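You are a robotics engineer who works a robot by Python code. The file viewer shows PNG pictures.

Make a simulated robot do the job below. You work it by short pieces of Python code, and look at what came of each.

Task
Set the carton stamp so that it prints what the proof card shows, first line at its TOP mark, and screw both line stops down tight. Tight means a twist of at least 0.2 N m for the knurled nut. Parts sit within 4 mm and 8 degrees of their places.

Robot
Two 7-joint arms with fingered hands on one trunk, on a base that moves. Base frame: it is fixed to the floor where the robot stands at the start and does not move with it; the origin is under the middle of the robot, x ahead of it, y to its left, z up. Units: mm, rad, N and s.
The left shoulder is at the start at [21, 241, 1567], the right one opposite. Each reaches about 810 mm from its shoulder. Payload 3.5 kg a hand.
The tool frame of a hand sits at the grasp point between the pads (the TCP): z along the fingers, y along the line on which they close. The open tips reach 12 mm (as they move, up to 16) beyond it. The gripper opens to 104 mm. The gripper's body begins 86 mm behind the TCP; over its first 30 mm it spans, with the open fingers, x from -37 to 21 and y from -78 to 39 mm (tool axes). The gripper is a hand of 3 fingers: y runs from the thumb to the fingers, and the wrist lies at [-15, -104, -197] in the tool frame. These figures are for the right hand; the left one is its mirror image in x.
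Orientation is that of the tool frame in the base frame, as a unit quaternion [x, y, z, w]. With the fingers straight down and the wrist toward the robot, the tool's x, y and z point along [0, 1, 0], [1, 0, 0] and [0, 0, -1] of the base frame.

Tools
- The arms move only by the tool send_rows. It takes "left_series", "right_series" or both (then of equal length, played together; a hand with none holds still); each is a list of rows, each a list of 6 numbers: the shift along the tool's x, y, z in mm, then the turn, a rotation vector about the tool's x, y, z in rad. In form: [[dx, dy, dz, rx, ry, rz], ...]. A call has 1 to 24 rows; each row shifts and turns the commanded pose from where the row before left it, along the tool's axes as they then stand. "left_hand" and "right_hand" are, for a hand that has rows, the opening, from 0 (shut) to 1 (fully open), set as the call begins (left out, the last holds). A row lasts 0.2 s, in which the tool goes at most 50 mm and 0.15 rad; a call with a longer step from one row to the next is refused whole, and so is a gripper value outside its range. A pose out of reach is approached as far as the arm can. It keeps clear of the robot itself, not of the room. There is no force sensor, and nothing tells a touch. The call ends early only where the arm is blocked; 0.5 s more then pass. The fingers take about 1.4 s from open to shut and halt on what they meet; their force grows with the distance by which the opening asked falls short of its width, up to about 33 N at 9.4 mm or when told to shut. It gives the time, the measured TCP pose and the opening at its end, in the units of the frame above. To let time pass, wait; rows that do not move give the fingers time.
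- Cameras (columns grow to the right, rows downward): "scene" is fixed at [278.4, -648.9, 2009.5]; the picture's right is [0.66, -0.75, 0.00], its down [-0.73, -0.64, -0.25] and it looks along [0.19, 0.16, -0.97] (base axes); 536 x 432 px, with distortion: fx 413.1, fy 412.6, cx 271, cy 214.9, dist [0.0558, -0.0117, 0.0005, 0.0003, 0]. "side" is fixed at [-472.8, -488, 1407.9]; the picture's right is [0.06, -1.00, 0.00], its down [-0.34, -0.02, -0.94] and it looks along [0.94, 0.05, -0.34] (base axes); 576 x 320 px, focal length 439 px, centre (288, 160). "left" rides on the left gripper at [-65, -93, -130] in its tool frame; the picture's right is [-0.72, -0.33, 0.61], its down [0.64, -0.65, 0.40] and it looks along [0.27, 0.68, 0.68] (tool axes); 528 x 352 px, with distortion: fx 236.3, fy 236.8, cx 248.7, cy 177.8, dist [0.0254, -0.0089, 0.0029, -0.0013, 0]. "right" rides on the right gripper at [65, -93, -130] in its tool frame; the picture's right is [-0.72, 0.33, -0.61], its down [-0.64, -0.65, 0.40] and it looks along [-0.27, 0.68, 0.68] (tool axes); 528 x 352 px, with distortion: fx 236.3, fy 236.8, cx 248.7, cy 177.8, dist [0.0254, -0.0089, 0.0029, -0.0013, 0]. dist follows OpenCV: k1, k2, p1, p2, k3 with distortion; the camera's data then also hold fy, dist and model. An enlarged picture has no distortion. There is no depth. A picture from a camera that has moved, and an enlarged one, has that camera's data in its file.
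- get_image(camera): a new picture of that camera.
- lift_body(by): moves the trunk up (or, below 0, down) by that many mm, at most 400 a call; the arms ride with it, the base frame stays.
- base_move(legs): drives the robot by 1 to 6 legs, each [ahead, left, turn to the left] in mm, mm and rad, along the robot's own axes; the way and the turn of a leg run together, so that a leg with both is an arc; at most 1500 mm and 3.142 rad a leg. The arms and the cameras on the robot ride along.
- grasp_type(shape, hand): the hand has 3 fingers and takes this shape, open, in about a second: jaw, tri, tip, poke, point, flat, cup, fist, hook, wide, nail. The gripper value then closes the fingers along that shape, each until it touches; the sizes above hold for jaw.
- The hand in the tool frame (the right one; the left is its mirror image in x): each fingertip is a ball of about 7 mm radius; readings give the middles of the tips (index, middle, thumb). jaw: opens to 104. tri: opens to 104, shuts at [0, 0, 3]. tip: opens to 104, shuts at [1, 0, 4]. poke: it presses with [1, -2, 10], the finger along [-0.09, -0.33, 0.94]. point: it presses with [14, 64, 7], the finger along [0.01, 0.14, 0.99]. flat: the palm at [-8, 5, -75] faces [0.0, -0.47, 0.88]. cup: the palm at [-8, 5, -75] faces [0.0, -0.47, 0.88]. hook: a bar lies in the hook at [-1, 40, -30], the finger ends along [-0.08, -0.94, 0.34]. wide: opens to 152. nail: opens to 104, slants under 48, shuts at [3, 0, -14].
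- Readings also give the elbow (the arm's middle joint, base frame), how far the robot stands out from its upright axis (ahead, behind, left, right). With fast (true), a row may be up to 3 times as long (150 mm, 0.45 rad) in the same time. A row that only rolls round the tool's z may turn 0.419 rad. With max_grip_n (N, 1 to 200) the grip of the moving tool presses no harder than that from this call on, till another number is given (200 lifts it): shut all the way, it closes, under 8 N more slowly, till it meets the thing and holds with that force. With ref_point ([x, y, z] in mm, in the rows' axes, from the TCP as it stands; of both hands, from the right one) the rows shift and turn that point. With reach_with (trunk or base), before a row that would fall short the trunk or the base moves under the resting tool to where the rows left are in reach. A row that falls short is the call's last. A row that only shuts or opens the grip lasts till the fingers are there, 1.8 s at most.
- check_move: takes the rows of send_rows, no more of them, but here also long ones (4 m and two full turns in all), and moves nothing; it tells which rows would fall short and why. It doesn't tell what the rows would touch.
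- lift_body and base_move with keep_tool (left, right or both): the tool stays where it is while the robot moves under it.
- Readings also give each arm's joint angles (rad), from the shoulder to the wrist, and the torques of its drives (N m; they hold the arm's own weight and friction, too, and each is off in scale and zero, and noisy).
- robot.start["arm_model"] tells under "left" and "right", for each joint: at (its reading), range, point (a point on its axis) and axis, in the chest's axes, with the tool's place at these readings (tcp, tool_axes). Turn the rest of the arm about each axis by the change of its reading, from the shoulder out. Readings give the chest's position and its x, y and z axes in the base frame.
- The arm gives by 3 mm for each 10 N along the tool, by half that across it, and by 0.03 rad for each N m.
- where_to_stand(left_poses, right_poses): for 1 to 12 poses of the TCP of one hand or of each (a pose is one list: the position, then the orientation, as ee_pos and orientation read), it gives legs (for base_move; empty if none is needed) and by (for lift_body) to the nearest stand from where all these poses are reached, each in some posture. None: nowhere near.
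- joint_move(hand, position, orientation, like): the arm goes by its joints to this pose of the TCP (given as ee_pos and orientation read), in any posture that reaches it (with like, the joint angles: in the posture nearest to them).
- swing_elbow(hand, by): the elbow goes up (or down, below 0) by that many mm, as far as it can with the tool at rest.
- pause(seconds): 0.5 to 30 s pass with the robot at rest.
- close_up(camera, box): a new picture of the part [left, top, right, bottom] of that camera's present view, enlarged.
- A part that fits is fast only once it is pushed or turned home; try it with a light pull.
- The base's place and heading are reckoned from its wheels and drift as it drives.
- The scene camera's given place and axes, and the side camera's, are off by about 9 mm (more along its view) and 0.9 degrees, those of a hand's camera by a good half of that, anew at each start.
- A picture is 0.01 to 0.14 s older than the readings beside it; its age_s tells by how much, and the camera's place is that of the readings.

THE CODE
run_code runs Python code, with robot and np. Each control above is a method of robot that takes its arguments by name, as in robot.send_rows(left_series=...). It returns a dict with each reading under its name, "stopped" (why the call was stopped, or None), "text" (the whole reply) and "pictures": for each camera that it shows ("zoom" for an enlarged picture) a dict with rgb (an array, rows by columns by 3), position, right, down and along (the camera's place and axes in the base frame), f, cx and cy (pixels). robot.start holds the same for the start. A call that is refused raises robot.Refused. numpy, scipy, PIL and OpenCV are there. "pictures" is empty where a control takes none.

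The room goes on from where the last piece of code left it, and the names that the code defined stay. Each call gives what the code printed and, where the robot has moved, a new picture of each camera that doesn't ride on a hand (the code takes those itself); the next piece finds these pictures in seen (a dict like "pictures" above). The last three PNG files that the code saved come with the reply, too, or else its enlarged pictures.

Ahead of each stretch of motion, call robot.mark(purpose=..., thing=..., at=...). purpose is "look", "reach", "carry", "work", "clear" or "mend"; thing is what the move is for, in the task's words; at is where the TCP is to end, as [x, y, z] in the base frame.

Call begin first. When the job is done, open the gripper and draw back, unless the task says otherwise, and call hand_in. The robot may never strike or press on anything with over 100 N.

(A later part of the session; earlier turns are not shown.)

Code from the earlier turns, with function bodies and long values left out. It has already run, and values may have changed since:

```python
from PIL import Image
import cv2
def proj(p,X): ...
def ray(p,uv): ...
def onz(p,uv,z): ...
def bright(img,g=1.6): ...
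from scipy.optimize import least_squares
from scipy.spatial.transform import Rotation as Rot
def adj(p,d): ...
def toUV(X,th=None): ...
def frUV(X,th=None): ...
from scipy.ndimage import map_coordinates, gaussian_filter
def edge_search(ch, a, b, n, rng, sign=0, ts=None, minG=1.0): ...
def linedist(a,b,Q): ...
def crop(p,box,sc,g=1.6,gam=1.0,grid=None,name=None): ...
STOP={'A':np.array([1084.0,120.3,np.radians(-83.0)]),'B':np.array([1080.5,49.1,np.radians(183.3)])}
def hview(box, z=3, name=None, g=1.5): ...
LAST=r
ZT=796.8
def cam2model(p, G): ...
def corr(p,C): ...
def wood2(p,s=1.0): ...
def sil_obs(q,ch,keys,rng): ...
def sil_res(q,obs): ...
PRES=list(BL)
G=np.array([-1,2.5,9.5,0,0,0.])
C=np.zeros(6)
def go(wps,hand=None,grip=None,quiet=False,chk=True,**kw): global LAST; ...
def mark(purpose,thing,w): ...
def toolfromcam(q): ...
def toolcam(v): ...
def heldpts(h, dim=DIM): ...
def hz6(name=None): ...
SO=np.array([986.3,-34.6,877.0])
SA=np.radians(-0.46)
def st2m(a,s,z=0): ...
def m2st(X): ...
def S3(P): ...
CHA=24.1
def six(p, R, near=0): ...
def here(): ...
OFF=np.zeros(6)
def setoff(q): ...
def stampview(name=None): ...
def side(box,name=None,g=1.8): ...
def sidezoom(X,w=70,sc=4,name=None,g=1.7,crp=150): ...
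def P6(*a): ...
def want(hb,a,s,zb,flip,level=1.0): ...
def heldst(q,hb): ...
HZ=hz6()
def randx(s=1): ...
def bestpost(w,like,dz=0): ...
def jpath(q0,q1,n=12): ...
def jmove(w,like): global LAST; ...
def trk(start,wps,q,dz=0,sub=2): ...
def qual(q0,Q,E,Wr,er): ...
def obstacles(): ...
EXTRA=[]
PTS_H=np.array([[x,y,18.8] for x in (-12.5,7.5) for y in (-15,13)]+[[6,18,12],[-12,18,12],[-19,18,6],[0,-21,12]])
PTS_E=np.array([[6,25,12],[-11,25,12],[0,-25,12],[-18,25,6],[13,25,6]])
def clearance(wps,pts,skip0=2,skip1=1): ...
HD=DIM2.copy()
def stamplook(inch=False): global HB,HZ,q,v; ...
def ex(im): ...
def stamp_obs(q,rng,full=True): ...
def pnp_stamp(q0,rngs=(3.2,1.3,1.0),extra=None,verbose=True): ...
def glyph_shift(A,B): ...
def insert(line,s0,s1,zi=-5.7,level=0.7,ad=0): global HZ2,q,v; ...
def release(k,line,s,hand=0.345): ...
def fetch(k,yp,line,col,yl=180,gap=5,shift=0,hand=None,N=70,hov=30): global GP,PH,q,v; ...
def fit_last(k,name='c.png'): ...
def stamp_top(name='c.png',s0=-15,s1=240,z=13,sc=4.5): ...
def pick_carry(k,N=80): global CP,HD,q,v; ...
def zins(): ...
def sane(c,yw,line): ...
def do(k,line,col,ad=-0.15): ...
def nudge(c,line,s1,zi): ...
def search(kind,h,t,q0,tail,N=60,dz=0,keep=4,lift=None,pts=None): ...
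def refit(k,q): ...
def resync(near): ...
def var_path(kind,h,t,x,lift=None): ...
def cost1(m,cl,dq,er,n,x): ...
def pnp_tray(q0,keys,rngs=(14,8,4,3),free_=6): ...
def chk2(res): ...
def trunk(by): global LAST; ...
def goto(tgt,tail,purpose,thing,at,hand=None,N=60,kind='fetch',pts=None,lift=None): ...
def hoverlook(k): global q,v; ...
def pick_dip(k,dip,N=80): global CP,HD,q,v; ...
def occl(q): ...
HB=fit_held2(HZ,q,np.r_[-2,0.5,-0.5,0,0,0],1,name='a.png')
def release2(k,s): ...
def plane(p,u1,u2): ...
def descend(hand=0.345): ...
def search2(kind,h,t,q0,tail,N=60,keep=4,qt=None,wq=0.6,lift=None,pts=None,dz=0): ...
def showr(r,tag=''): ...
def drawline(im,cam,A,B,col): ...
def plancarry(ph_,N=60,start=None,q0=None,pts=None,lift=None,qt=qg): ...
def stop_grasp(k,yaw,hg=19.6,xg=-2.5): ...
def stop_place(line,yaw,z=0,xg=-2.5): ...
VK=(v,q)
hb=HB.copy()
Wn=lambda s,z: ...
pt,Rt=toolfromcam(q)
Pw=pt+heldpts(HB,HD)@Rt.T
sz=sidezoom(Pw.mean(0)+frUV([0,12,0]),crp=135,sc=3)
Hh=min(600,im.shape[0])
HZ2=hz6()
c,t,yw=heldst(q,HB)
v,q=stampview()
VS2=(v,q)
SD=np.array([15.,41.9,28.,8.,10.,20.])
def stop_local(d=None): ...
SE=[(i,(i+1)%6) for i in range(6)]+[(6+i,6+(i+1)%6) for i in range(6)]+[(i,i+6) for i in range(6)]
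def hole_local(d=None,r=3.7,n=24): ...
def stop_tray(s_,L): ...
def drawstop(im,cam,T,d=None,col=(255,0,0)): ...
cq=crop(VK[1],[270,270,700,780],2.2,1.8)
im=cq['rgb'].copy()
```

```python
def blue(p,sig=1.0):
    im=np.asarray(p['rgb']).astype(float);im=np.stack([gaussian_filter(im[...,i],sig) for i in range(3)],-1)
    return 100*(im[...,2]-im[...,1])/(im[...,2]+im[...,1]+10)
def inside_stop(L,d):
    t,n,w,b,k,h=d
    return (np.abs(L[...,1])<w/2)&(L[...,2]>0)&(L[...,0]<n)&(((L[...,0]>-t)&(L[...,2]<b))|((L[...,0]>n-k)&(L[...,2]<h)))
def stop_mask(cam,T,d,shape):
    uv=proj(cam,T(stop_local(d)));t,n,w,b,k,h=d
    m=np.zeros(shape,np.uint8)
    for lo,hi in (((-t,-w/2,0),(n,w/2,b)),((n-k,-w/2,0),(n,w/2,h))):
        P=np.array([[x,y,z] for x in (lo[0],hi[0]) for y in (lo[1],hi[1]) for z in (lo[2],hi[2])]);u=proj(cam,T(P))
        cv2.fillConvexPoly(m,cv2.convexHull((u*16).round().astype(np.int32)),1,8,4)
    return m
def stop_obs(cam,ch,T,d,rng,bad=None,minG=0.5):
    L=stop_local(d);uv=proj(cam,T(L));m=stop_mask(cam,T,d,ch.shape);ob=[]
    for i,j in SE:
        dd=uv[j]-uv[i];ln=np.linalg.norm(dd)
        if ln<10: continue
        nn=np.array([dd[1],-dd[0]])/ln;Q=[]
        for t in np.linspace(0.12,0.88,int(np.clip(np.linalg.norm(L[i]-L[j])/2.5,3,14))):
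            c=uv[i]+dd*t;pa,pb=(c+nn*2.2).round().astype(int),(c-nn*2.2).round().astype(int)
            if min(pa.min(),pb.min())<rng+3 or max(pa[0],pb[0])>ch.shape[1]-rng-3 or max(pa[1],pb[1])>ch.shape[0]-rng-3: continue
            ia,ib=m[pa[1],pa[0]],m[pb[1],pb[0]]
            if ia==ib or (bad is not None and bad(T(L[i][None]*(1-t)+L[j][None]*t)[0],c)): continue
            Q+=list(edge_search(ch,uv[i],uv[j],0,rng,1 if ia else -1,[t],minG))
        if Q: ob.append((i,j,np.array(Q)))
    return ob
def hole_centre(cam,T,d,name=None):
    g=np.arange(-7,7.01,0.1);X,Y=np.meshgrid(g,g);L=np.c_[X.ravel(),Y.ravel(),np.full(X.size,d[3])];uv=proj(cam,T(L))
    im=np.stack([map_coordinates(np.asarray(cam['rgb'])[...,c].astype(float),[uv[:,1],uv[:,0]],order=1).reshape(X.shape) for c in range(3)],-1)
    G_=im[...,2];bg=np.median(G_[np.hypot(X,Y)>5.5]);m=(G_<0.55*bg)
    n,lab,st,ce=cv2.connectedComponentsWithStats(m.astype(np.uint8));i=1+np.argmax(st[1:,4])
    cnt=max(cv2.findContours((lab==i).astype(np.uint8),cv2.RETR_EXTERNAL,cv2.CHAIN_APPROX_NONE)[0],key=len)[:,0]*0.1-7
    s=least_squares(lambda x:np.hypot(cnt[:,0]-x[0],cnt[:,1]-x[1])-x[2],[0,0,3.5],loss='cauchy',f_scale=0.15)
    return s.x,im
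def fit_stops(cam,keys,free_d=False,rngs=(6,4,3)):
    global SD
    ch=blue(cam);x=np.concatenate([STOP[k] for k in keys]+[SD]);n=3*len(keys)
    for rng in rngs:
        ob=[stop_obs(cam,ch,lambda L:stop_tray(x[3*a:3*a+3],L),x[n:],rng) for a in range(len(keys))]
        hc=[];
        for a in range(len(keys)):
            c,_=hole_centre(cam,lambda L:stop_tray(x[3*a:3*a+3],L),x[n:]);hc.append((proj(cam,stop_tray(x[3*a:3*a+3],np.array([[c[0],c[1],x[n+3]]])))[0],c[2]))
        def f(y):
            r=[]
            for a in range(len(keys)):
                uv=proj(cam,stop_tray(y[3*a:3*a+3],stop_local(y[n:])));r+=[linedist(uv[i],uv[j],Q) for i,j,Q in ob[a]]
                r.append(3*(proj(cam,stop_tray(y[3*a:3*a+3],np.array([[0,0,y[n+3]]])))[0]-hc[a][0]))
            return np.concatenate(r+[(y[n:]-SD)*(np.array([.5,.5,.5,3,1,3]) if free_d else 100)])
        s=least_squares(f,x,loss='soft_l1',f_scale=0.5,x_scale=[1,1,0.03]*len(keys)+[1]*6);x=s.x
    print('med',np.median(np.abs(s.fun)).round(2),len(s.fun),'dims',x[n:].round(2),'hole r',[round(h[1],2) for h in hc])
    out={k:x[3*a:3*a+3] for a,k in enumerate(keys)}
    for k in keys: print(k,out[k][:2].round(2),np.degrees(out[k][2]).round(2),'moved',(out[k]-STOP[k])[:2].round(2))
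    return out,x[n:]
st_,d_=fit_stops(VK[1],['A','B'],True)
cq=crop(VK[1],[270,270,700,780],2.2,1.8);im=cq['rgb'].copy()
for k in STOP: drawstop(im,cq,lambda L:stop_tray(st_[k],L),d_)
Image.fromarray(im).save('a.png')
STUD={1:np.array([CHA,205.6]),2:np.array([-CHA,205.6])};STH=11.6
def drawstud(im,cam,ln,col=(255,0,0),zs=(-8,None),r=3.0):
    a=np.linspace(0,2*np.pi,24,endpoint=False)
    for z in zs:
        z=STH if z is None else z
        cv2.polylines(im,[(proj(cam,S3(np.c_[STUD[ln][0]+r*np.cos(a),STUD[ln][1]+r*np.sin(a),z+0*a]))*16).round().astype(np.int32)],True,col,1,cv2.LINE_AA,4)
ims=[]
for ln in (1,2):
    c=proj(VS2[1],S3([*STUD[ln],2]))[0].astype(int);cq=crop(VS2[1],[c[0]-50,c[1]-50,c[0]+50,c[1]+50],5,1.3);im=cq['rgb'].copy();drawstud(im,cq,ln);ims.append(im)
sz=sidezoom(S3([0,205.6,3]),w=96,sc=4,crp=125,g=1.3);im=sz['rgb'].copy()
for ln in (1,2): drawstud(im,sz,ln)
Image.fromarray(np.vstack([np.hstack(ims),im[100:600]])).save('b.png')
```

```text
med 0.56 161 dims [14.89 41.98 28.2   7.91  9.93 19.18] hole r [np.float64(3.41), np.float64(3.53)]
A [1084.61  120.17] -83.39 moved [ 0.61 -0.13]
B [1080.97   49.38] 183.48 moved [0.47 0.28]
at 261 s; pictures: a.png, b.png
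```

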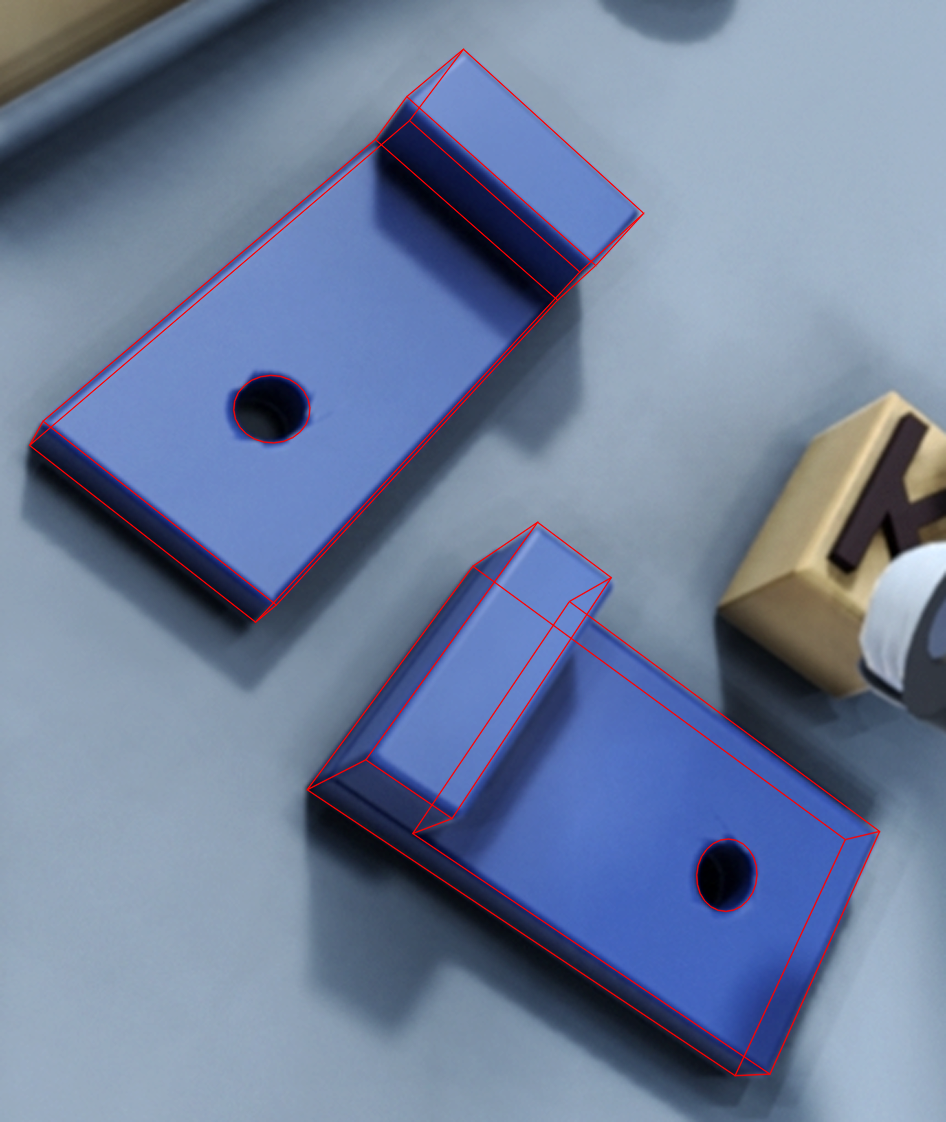

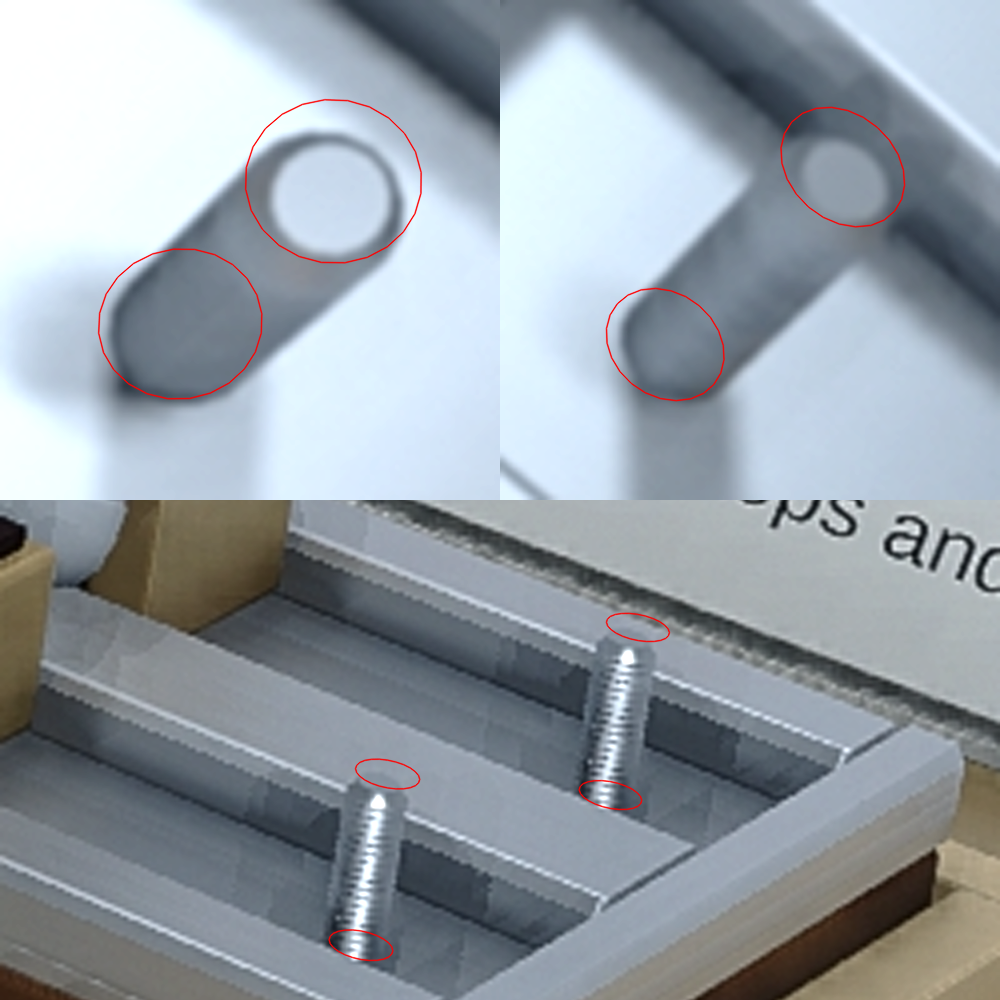

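```python
SD=np.array([15.,42.,28.,8.,10.,19.6]);UPC=37.0
st_,d_=fit_stops(VK[1],['A','B'],False);STOP.update(st_)
def tri(obs,X0):
    s=least_squares(lambda X:np.concatenate([(proj(c,S3(X))[0]-uv)/c['f']*np.linalg.norm(S3(X)-c['position'])*w for c,uv,w in obs]),X0);return s.x,s.fun
hp={1:(334,197),2:(344,180)};sp={1:(627,239),2:(376,379)};hb_={1:(186,328),2:(175,348)}
for ln in (1,2):
    c=proj(VS2[1],S3([*STUD[ln],2]))[0].astype(int);cq=crop(VS2[1],[c[0]-50,c[1]-50,c[0]+50,c[1]+50],5,1.3)
    X,r_=tri([(cq,hp[ln],1),(sz,sp[ln],0.7)],[*STUD[ln],11]);print(ln,'top',X.round(2),r_.round(2))
    for z in (10.5,11,11.5): print('   hand only z',z,m2st(toUV(onz(cq,np.array([hp[ln]],float),SO[2]+z)))[0].round(2))
    print('   base',m2st(toUV(onz(cq,np.array([hb_[ln]],float),SO[2]-8)))[0].round(2))
print(PTS_E,PTS_H,EXTRA)
```

```text
med 0.75 162 dims [15.  42.  28.   8.  10.  19.6] hole r [np.float64(3.4), np.float64(3.52)]
A [1084.66  120.14] -83.4 moved [ 0.66 -0.16]
B [1080.98   49.38] 183.49 moved [0.48 0.28]
1 top [ 23.88 205.05   9.95] [0.11 0.04 0.15 0.06]
   hand only z 10.5 [ 24.13 205.17  10.5 ]
   hand only z 11 [ 24.34 205.19  11.  ]
   hand only z 11.5 [ 24.55 205.22  11.5 ]
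   base [ 24.15 205.32  -8.  ]
2 top [-24.38 204.97  10.64] [0.16 0.05 0.19 0.1 ]
   hand only z 10.5 [-24.41 205.12  10.5 ]
   hand only z 11 [-24.02 205.14  11.  ]
   hand only z 11.5 [-23.63 205.17  11.5 ]
   base [-24.27 205.12  -8.  ]
[[  6  25  12]
 [-11  25  12]
 [  0 -25  12]
 [-18  25   6]
 [ 13  25   6]] [[-12.5 -15.   18.8]
 [-12.5  13.   18.8]
 [  7.5 -15.   18.8]
 [  7.5  13.   18.8]
 [  6.   18.   12. ]
 [-12.   18.   12. ]
 [-19.   18.    6. ]
 [  0.  -21.   12. ]] []
at 261 s; pictures: none, as the robot has not moved
```

```python
STUD={1:np.array([24.15,205.15]),2:np.array([-24.3,205.1])};STH=10.5
XGS=-2.4
def stop_place(line,yaw,zb,xg=XGS,hg=19.4):
    X=st2m(STUD[line][0],STUD[line][1]-UPC,zb+hg);a=np.radians(yaw);x=np.array([-np.sin(a),np.cos(a)])
    return P6(X[:2]-xg*x,X[2],yaw+np.degrees(SA))
PTS_S=np.r_[[[x,y,19.4] for x in (-7.5,10,30,49.6) for y in (-14,14)],PTS_H[4:]]
PTS_E2=np.r_[PTS_E,[[9,38,-3],[-14,38,-3],[20,55,-45],[-25,55,-45]]]
GP=stop_grasp('B',np.degrees(STOP['B'][2])+90,19.4,XGS);print(GP)
PH=stop_place(1,180,15.5)
q0=np.array(LAST['right_joint angles'])
F=search2('fetch',here(),GP+P6(0,0,30),q0,[GP],40,3,None,pts=PTS_E2)
sB=STOP.pop('B')
opts=[]
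for f in F:
    showr(f,'F')
    Cc=search2('carry',GP,PH,f[4][-1],[PH-P6(0,0,22)],40,1,None,pts=PTS_S);showr(Cc[0],'   C');opts.append((f[0]+Cc[0][0],f,Cc[0]))
STOP['B']=sB
opts.sort(key=lambda o:o[0]);PL=chk2(opts)
print(clearance([GP+P6(0,0,z) for z in (30,20,10,0,0)],PTS_E2[5:],0,0))
print(np.array(PL[0][3]).round(0)[:,:6]);print(np.array(PL[1][3]).round(0))
```

```text
[1046.44427738   47.27657442  816.2         273.48602561    0.            0.        ]
F 0.38 [  0.5  177.14   0.2    0.01  16.95 150.08] 14 [ -0.3 -19.6  44.3   0.1   0.4   0.9   0.4 -17.2] [ 0.07  0.98 -0.83  1.36 -2.2   1.46 -0.  ]
   C 0.36 [  0.5  179.01   0.21   0.01  18.95 152.7 ] 15 [ 24.  -31.9  18.5   0.    0.5   0.9   4.3  -5.3] [-0.23  1.47 -1.59  1.29  0.09  0.8  -0.44]
F 0.39 [  0.55 181.29   0.22   0.01  13.14 145.35] 14 [ 38.3 -10.2  17.3   0.3   0.3   0.8   1.2 -12.3] [ 0.15  1.01 -0.98  1.36 -2.13  1.41  0.03]
   C 0.31 [  0.55 183.1    0.22   0.01  19.01 148.93] 14 [15.1 11.   7.6  0.2  0.3  0.9  0.  -7.5] [-0.19  1.47 -1.64  1.29  0.11  0.8  -0.44]
F 0.46 [  0.54 180.5    0.23   0.01  12.2  151.88] 14 [ 63.6 -29.8  18.2   0.3   0.6   1.   -3.8 -12.7] [ 0.13  1.   -0.95  1.36 -2.15  1.42  0.03]
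   C 0.33 [  0.51 182.32   0.22   0.01  24.72 145.4 ] 14 [ 14.4 -17.3  45.    0.2   0.5   0.8  -6.4  -1.7] [-0.15  1.47 -1.69  1.29  0.12  0.8  -0.45]
  check every row is in reach | every row is in reach
(np.float64(7.266769403544629), np.float64(141.82793750456614))
[[ 959. -184.  898.  181.    0.    0.]
 [ 959. -184.  914.  181.    0.    0.]
 [ 963. -180.  925.  189.    0.   -0.]
 [ 972. -167.  934.  197.    0.   -1.]
 [ 985. -144.  940.  204.    0.   -3.]
 [1000. -114.  942.  212.    1.   -4.]
 [1014.  -82.  938.  220.    1.   -5.]
 [1026.  -52.  931.  227.    1.   -6.]
 [1035.  -25.  922.  235.    1.   -5.]
 [1041.   -2.  911.  243.    0.   -5.]
 [1046.   17.  898.  251.    0.   -4.]
 [1048.   32.  884.  258.    0.   -3.]
 [1049.   43.  867.  266.    0.   -1.]
 [1046.   47.  846.  273.    0.    0.]]
[[1046.   47.  825.  273.    0.    0.]
 [1046.   47.  846.  273.    0.    0.]
 [1047.   39.  880.  266.    0.   -1.]
 [1046.   15.  907.  258.    0.   -2.]
 [1044.  -16.  926.  250.    0.   -3.]
 [1040.  -47.  938.  242.    0.   -3.]
 [1036.  -77.  946.  234.    0.   -3.]
 [1032. -104.  950.  227.    0.   -3.]
 [1027. -129.  952.  219.    0.   -3.]
 [1023. -152.  952.  211.    0.   -2.]
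 [1019. -172.  950.  203.    0.   -2.]
 [1015. -189.  944.  195.    0.   -1.]
 [1012. -202.  933.  187.    0.   -0.]
 [1009. -205.  910.  180.    0.    0.]]
at 261 s; pictures: scene, side
```

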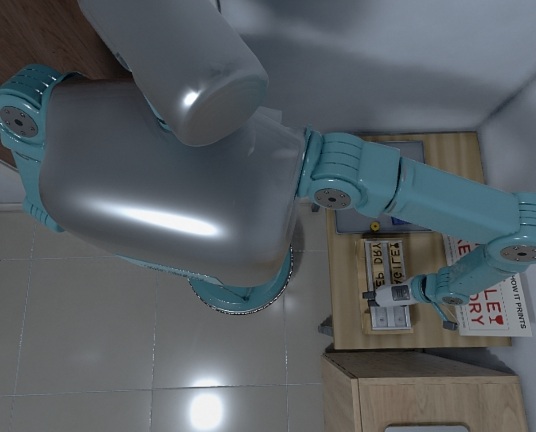

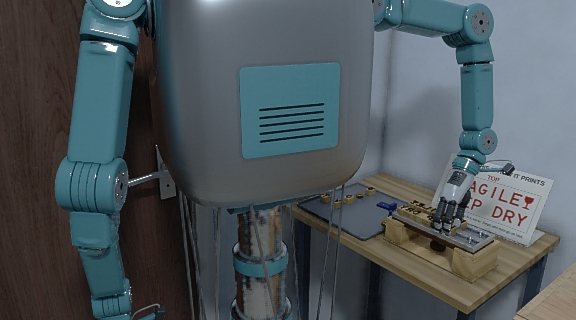

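```python
def pnp_stops(q0,keys,rngs=(14,8,4,3),blocks=True):
    ch=blue(q0);q=q0;p0,R0_=toolfromcam(q0);om=occl(q0);chw=wood2(q0)
    bad=lambda P,c: om[int(c[1]),int(c[0])]
    for it,rng in enumerate(rngs):
        ob={k:stop_obs(q,ch,lambda L:stop_tray(STOP[k],L),SD,rng,bad) for k in keys};hc={}
        for k in keys:
            u=proj(q,stop_tray(STOP[k],hole_local(r=7.5)))
            if it>0 and u.min()>2 and u[:,0].max()<ch.shape[1]-2 and u[:,1].max()<ch.shape[0]-2 and not om[u[:,1].astype(int),u[:,0].astype(int)].any():
                c,_=hole_centre(q,lambda L:stop_tray(STOP[k],L),SD)
                if 3<c[2]<4: hc[k]=proj(q,stop_tray(STOP[k],np.array([[c[0],c[1],SD[3]]])))[0]
        try: obs=sil_obs(q,chw,PRES,rng) if blocks else []
        except Exception: obs=[]
        fs=max(0.6,rng/6)
        def f(d):
            qq=adj(q,np.r_[d[:3],d[3:6]/300]);r=[]
            for k in keys:
                uv=proj(qq,stop_tray(STOP[k],stop_local()));r+=[linedist(uv[i],uv[j],Q) for i,j,Q in ob[k]]
                if k in hc: r+=[proj(qq,stop_tray(STOP[k],np.array([[0,0,SD[3]]])))[0]-hc[k]]*4
            if len(obs): r.append(sil_res(qq,obs)-0.25)
            r=np.concatenate(r);r=np.sign(r)*fs*np.sqrt(np.log1p((r/fs)**2));p,R=toolfromcam(qq)
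            return np.r_[r,(p-p0)*0.45,Rot.from_matrix(R@R0_.T).as_rotvec()*250]
        s=least_squares(f,np.zeros(6));q=adj(q,np.r_[s.x[:3],s.x[3:6]/300])
    print('stop pnp med',np.median(np.abs(s.fun[:-6])).round(2),len(s.fun)-6,'holes',list(hc),'blocks',len(obs),'vs reading',toUV(toolfromcam(q)[0]-p0).round(1));return q
def stopview(name='b.png'):
    global v,q
    v=hview([0,60,330,352],3);q=pnp_stops(cam2model(corr(v,C),G),list(STOP));v['fit']=q;setoff(q)
    cq=crop(q,[200,100,990,870],1.2,1.5);im=cq['rgb'].copy()
    for k in STOP: drawstop(im,cq,lambda L:stop_tray(STOP[k],L))
    Image.fromarray(im).save(name)
    d=GP-six(*toolfromcam(q),GP[3]);a=np.radians(GP[3])
    e=np.array([-d[0]*np.sin(a)+d[1]*np.cos(a),d[0]*np.cos(a)+d[1]*np.sin(a),d[2]]);print('to go (x,y,up)',e.round(2));return e
mark('reach','line stop',GP)
r=go(PL[0][3],chk=False)
e=stopview()
side([360,175,440,225],'c.png');
```

```text
t 264.1 at [1050.    46.9  845.1  -86.6] err [ 3.6 -0.4 -1.1] [-0.0035  0.0072 -0.0022] w 34.1 [[6.8, 23.8, 3.9], [-10.8, 23.3, 4.2], [-0.5, -24.6, 3.0]] q [ 0.15  1.1  -0.97  1.48 -2.08  1.44  0.06] elb [1033.  -45. 1256.]
stop pnp med 0.54 140 holes ['A', 'B'] blocks 0 vs reading [ 0.1 -0.6  0.8]
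seen tool [1049.37   46.07  846.    273.53    0.38   -0.17] off [ 2.93 -1.21 -0.2   0.05  0.38 -0.17]
to go (x,y,up) [ -2.85  -1.39 -29.8 ]
at 264 s; pictures: scene, side, b.png, c.png
```

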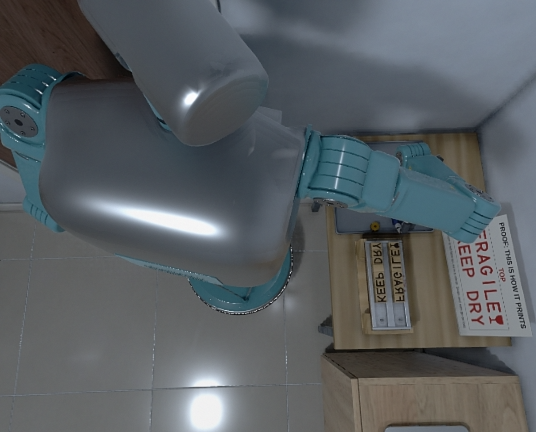

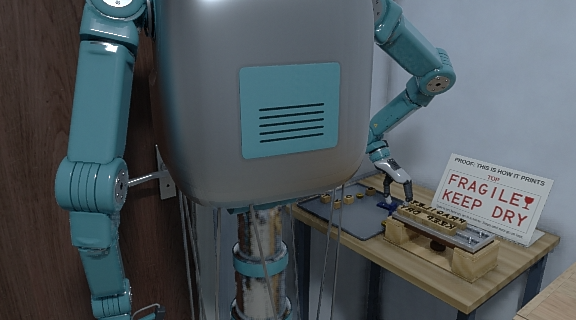

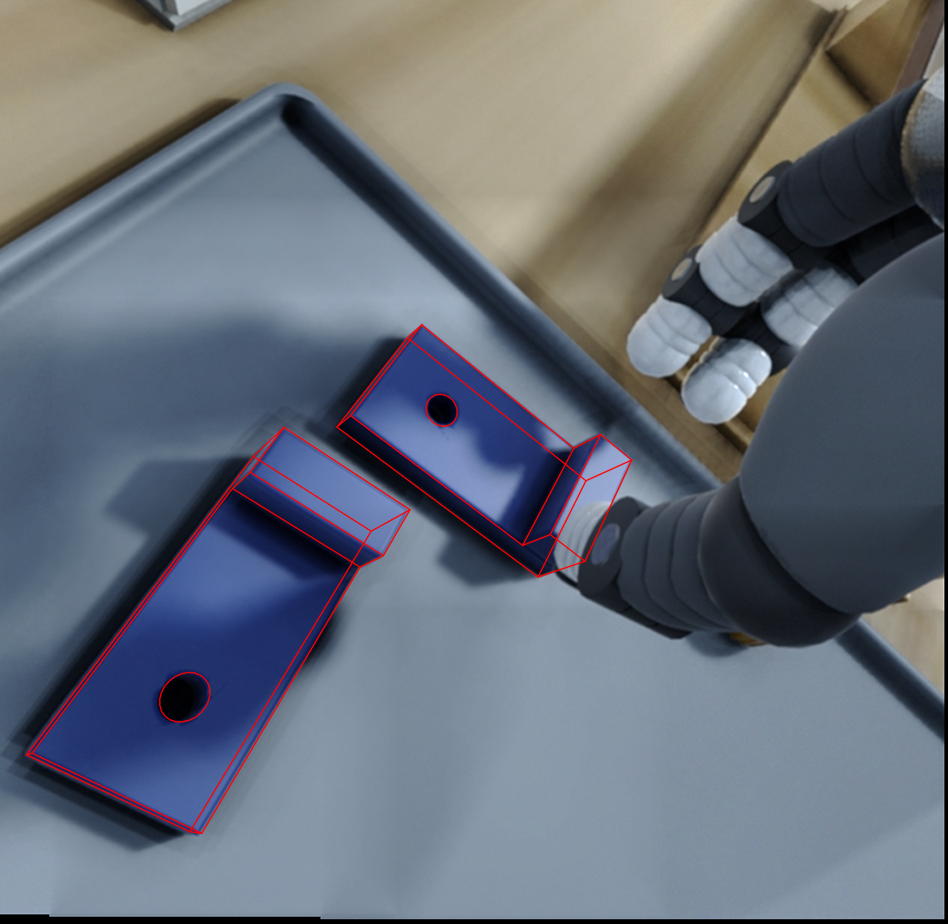

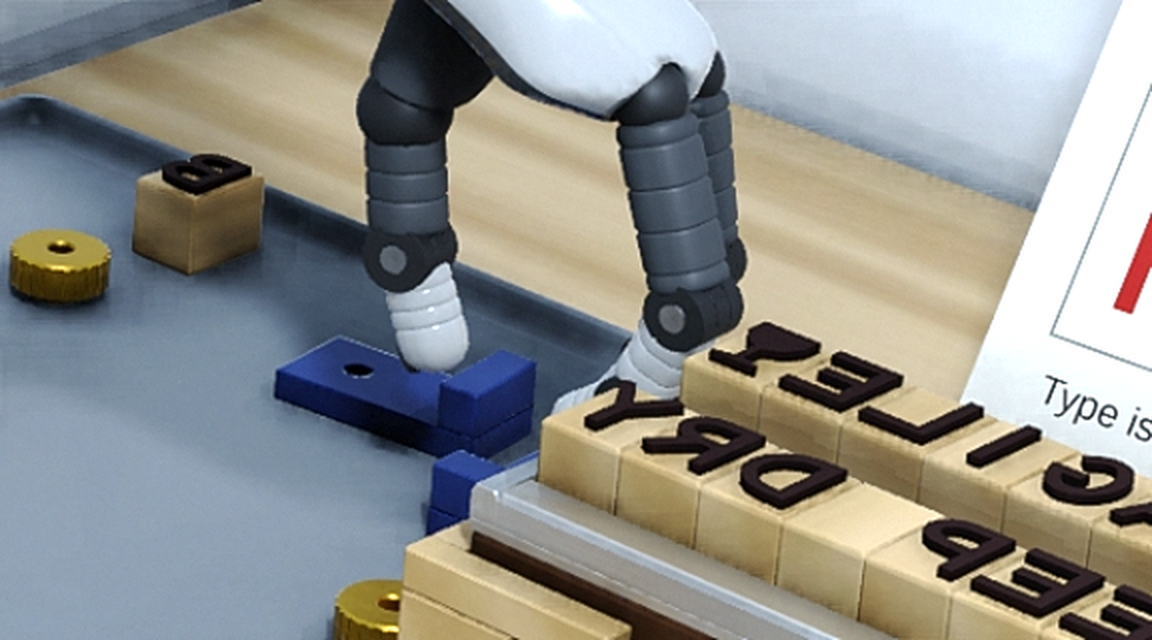

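```python
sq=side([360,175,440,225]);print(sq['rgb'].shape)
scx=sq['rgb'].shape[1]/1152;pt,Rt=toolfromcam(q)
def ontoolx(cam,uv,x):
    d=ray(cam,np.array([uv],float))[0];o=Rt.T@(cam['position']-pt);d=Rt.T@d;t=(x-o[0])/d[0];return o+t*d
for nm_,uv,x in (('mid PIP disc',(673,319),-24),('thumb IP disc',(393,259),-10),('mid MCP',(657,97),-17),('mid DIP',(610,392),-20)):
    print(nm_,ontoolx(sq,np.array(uv)*scx,x).round(1),ontoolx(sq,np.array(uv)*scx,x+3).round(1))
# cradle corner from side + scene
print(m2st(toUV(pt+np.array([[0,0,0],[-11,60,-30]])@Rt.T)).round(1))
im=bright(sq['rgb'],1.6).copy();cq=crop(sq,[0,0,sq['rgb'].shape[1],sq['rgb'].shape[0]],2,1.5);im=cq['rgb'].copy()
for z,col in ((0,(255,0,0)),(-18,(0,255,0))):
    for s_ in (-8,-18.5):
        P=proj(cq,S3([[-62,s_,z],[62,s_,z]]));cv2.line(im,tuple(P[0].round().astype(int)),tuple(P[1].round().astype(int)),col,1,cv2.LINE_AA)
Image.fromarray(im).save('a.png')
stamp_top()
```

```text
(320, 576, 3)
mid PIP disc [-24.   53.2 -33.7] [-21.   51.4 -32.1]
thumb IP disc [-10.  -30.5 -16. ] [ -7.  -32.5 -14.4]
mid MCP [-17.   39.2 -81.2] [-14.   37.4 -79.8]
mid DIP [-20.   36.8  -8.5] [-17.   35.   -6.8]
[[ 62.4 -81.2 -29.3]
 [ 55.7 -20.4   0.3]]
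at 264 s; pictures: a.png, c.png
```

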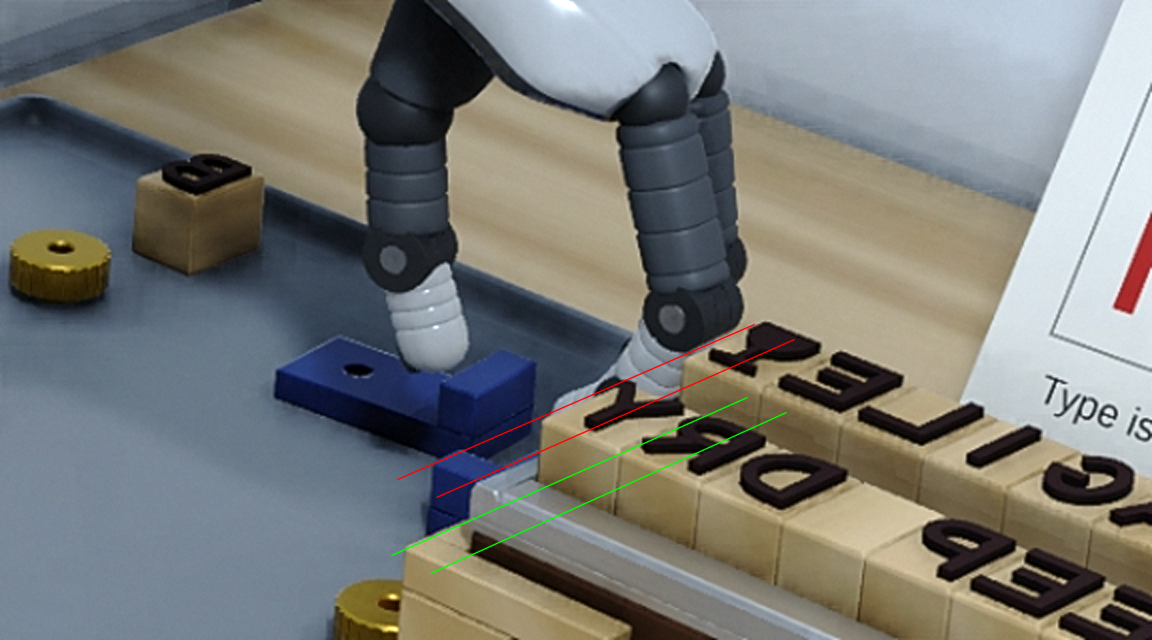

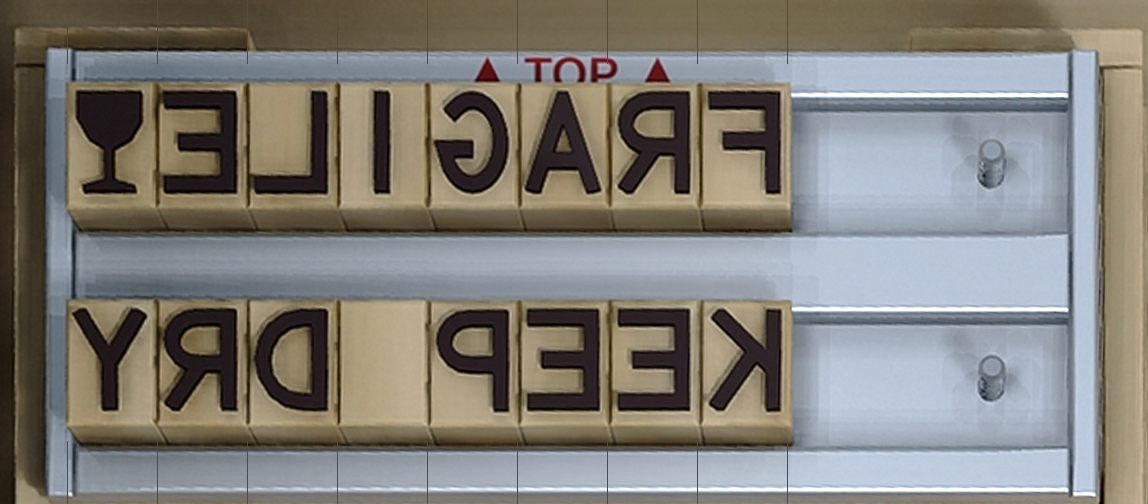

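```python
GP=stop_grasp('B',np.degrees(STOP['B'][2])+90,18.6,XGS);GP[4]=-5;GP[1]+=0.6
t=GP-OFF
r=go([t+P6(0,0,24),t+P6(0,0,13),t+P6(0,0,5),t])
e=stopview()
side([360,175,440,225],'c.png');
```

```text
t 265.3 at [1045.3   47.2  813.5  -86.8] err [ 1.8 -1.9 -2.1] [-0.0024  0.0006 -0.004 ] w 34.1 [[6.8, 23.8, 3.9], [-10.8, 23.3, 4.2], [-0.5, -24.6, 3.0]] q [ 0.23  0.94 -1.02  1.26 -2.13  1.51  0.01] elb [1007.  -23. 1217.]
stop pnp med 0.66 148 holes ['A', 'B'] blocks 0 vs reading [-0.3 -0.4  2.3]
seen tool [1045.34   47.84  815.84  273.85   -5.29    0.2 ] off [ 1.83 -1.25  0.24  0.41  0.09  0.03]
to go (x,y,up) [ 1.1   0.03 -0.44]
at 265 s; pictures: scene, side, b.png, c.png
```

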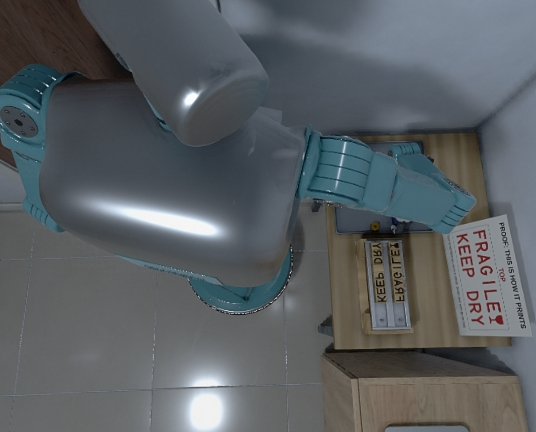

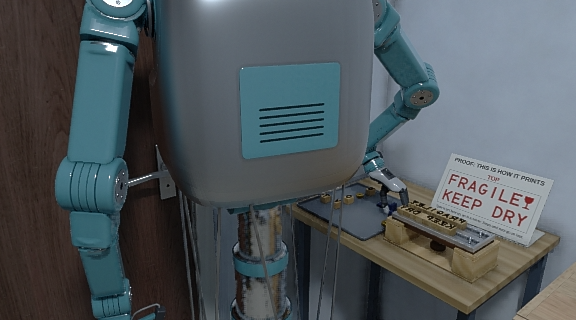

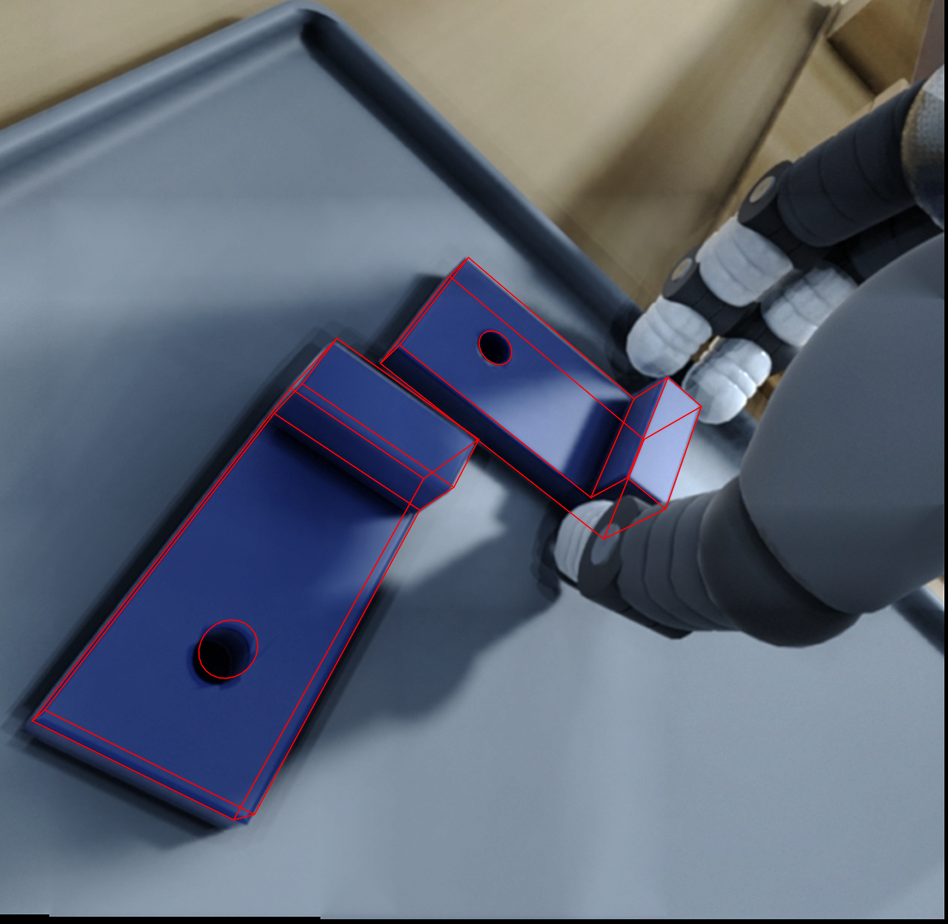

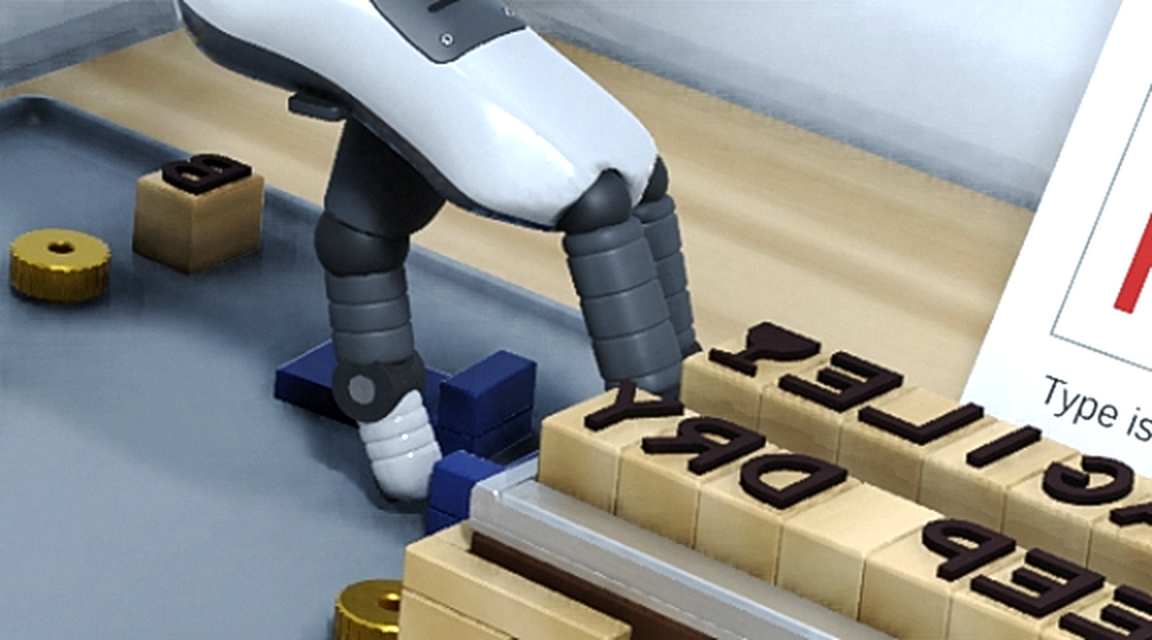

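```python
R0S=np.diag([-1.,1,-1])
def heldstop(h):
    R=Rot.from_rotvec(h[3:]).as_matrix()@R0S
    return lambda L: h[:3]+(np.atleast_2d(L)-[UPC,0,SD[5]])@R.T
def hs_from_tray(k,q):
    pt,Rt=toolfromcam(q);P=(stop_tray(STOP[k],np.array([[UPC,0,SD[5]],[UPC+1,0,SD[5]],[UPC,1,SD[5]],[UPC,0,SD[5]+1]]))-pt)@Rt
    R=(P[1:]-P[0]).T;return np.r_[P[0],Rot.from_matrix(R@R0S.T).as_rotvec()]
def hzs():
    return hview([140,140,290,262],6)
def fit_heldstop(hz,h0,q=None,sz=None,rngs=(14,8,5),prior=(1.2,1.2,1.2,0.04,0.04,0.04),name='a.png',low=True):
    tq=toolcam(hz);ch=blue(tq,1.5);h=np.array(h0,float);pr=np.array(prior)
    tips=np.array(LAST['right_fingertips']);ut=proj(tq,tips)
    def bad(P,c): return (P[0]<9 and P[1]<-4) or np.linalg.norm(ut-c,axis=1).min()<tq['f']*9.5/165
    if sz is not None: pt,Rt=toolfromcam(q);chs=blue(sz,2.0);bads=lambda P,c: (Rt.T@(P-pt))[0]<20
    for it,rng in enumerate(rngs):
        T=heldstop(h);ob=stop_obs(tq,ch,T,SD,rng,bad,0.35);c,him=hole_centre(tq,T,SD);hc=proj(tq,T([c[0],c[1],SD[3]]))[0]
        os_=stop_obs(sz,chs,lambda L:pt+T(L)@Rt.T,SD,rng*1.6,bads,0.25) if sz is not None else []
        def f(x):
            T=heldstop(x);P=T(stop_local());uv=proj(tq,P);r=[linedist(uv[i],uv[j],Q) for i,j,Q in ob]+[proj(tq,T([0,0,SD[3]]))[0]-hc]*5
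            if os_: us=proj(sz,pt+P@Rt.T);r+=[0.7*linedist(us[i],us[j],Q) for i,j,Q in os_]
            return np.concatenate(r+[(x-h0)/pr*1.5])
        s=least_squares(f,h,loss='soft_l1',f_scale=1.0,x_scale=pr);h=s.x
    T=heldstop(h);im=bright(tq['rgb'],1.6).copy();drawstop(im,tq,T)
    for i,j,Q in ob:
        for p in Q: cv2.circle(im,tuple(p.round().astype(int)),2,(0,255,0),-1)
    if sz is not None:
        im2=bright(sz['rgb'],1.6).copy();drawstop(im2,sz,lambda L:pt+T(L)@Rt.T)
        for i,j,Q in os_:
            for p in Q: cv2.circle(im2,tuple(p.round().astype(int)),2,(0,255,0),-1)
        for ln in (1,2): drawstud(im2,sz,ln,(255,255,0),(None,),2.1)
        Image.fromarray(im2).save('c.png')
    Image.fromarray(im).save(name)
    print('held stop',h[:3].round(2),'rot',np.degrees(h[3:]).round(1),'hole r',c[2].round(2),'med',np.median(np.abs(s.fun[:-6])).round(2),'n',sum(len(o[2]) for o in ob),sum(len(o[2]) for o in os_));return h
HS0=hs_from_tray('B',q);print('before closing',HS0[:3].round(2),np.degrees(HS0[3:]).round(1))
r=go([here()],hand=0,grip=12,chk=False)
HZ=hzs();HS=fit_heldstop(HZ,HS0)
```

```text
before closing [-1.34  0.67 -0.5 ] [ 5.3 -0.2  0.4]
t 266.7 at [1045.2   47.2  813.9  -86.8] err [ 1.7 -1.9 -1.7] [-0.0024  0.0006 -0.004 ] w 23.2 [[6.3, 15.3, 3.2], [-12.2, 17.7, 3.9], [-0.8, -18.4, 2.3]] q [ 0.22  0.94 -1.02  1.26 -2.13  1.51  0.01] elb [1009.  -22. 1218.]
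held stop [-1.61  0.43 -0.84] rot [4.1 0.8 2.1] hole r 3.31 med 0.78 n 39 0
at 267 s; pictures: scene, side, a.png
```

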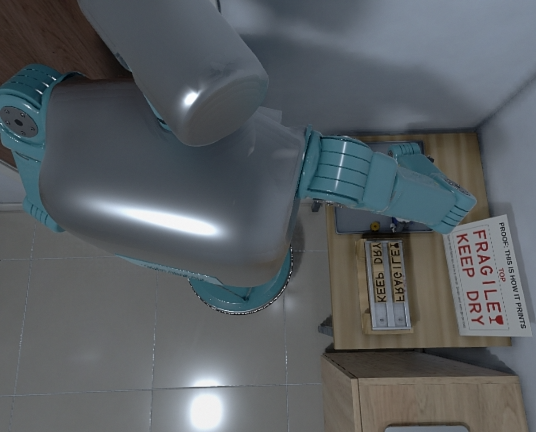

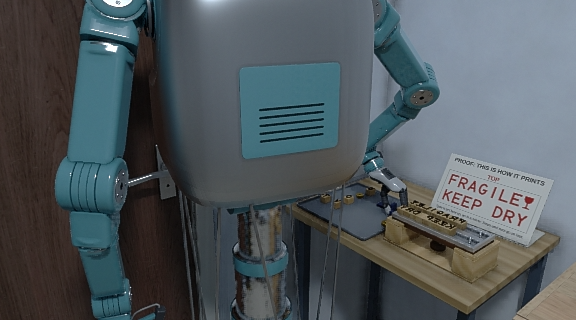

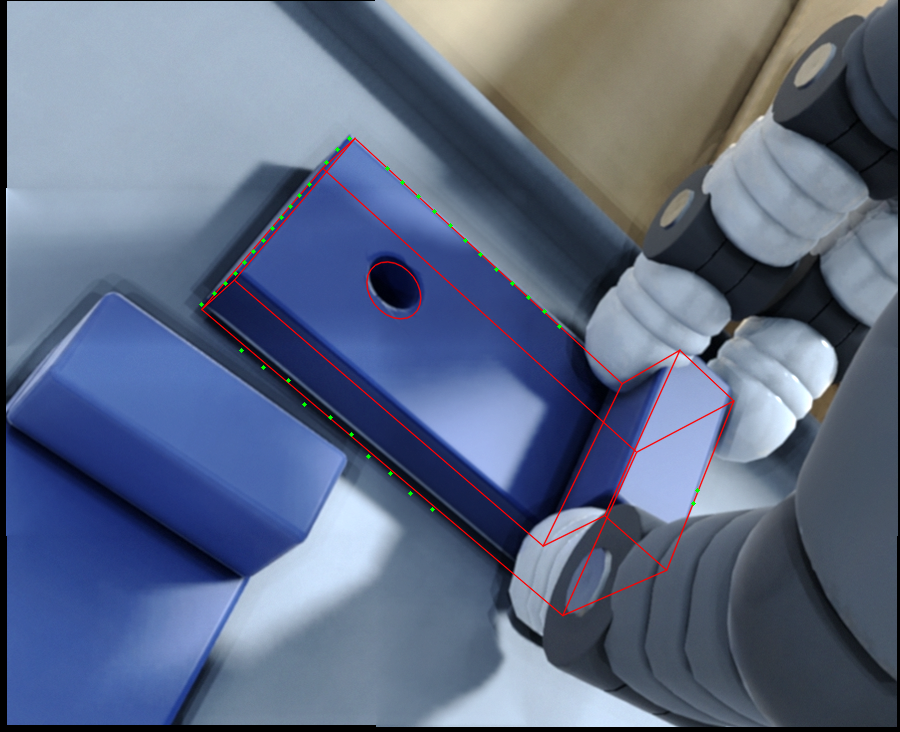

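```python
sB=STOP.pop('B')
mark('carry','line stop',stop_place(1,180,-5))
h=here();r=go([h+P6(0,0.3,8),h+P6(0,0.5,20),h+P6(0,0.5,40)],chk=False)
HZ=hzs();HS=fit_heldstop(HZ,HS)
side([360,175,440,225],'c.png');
```

```text
t 267.8 at [1045.5   48.2  855.8  -86.8] err [ 2.  -1.4  0.2] [-0.0024  0.0006 -0.004 ] w 18.0 [[5.6, 15.1, 3.8], [-12.3, 13.7, 2.8], [-0.2, -16.5, 1.8]] q [ 0.21  1.06 -1.    1.46 -2.08  1.58  0.08] elb [1027.  -37. 1244.]
held stop [-1.12  4.73  0.99] rot [ 8.4 -3.3 -0. ] hole r 3.52 med 0.69 n 44 0
at 268 s; pictures: scene, side, a.png, c.png
```

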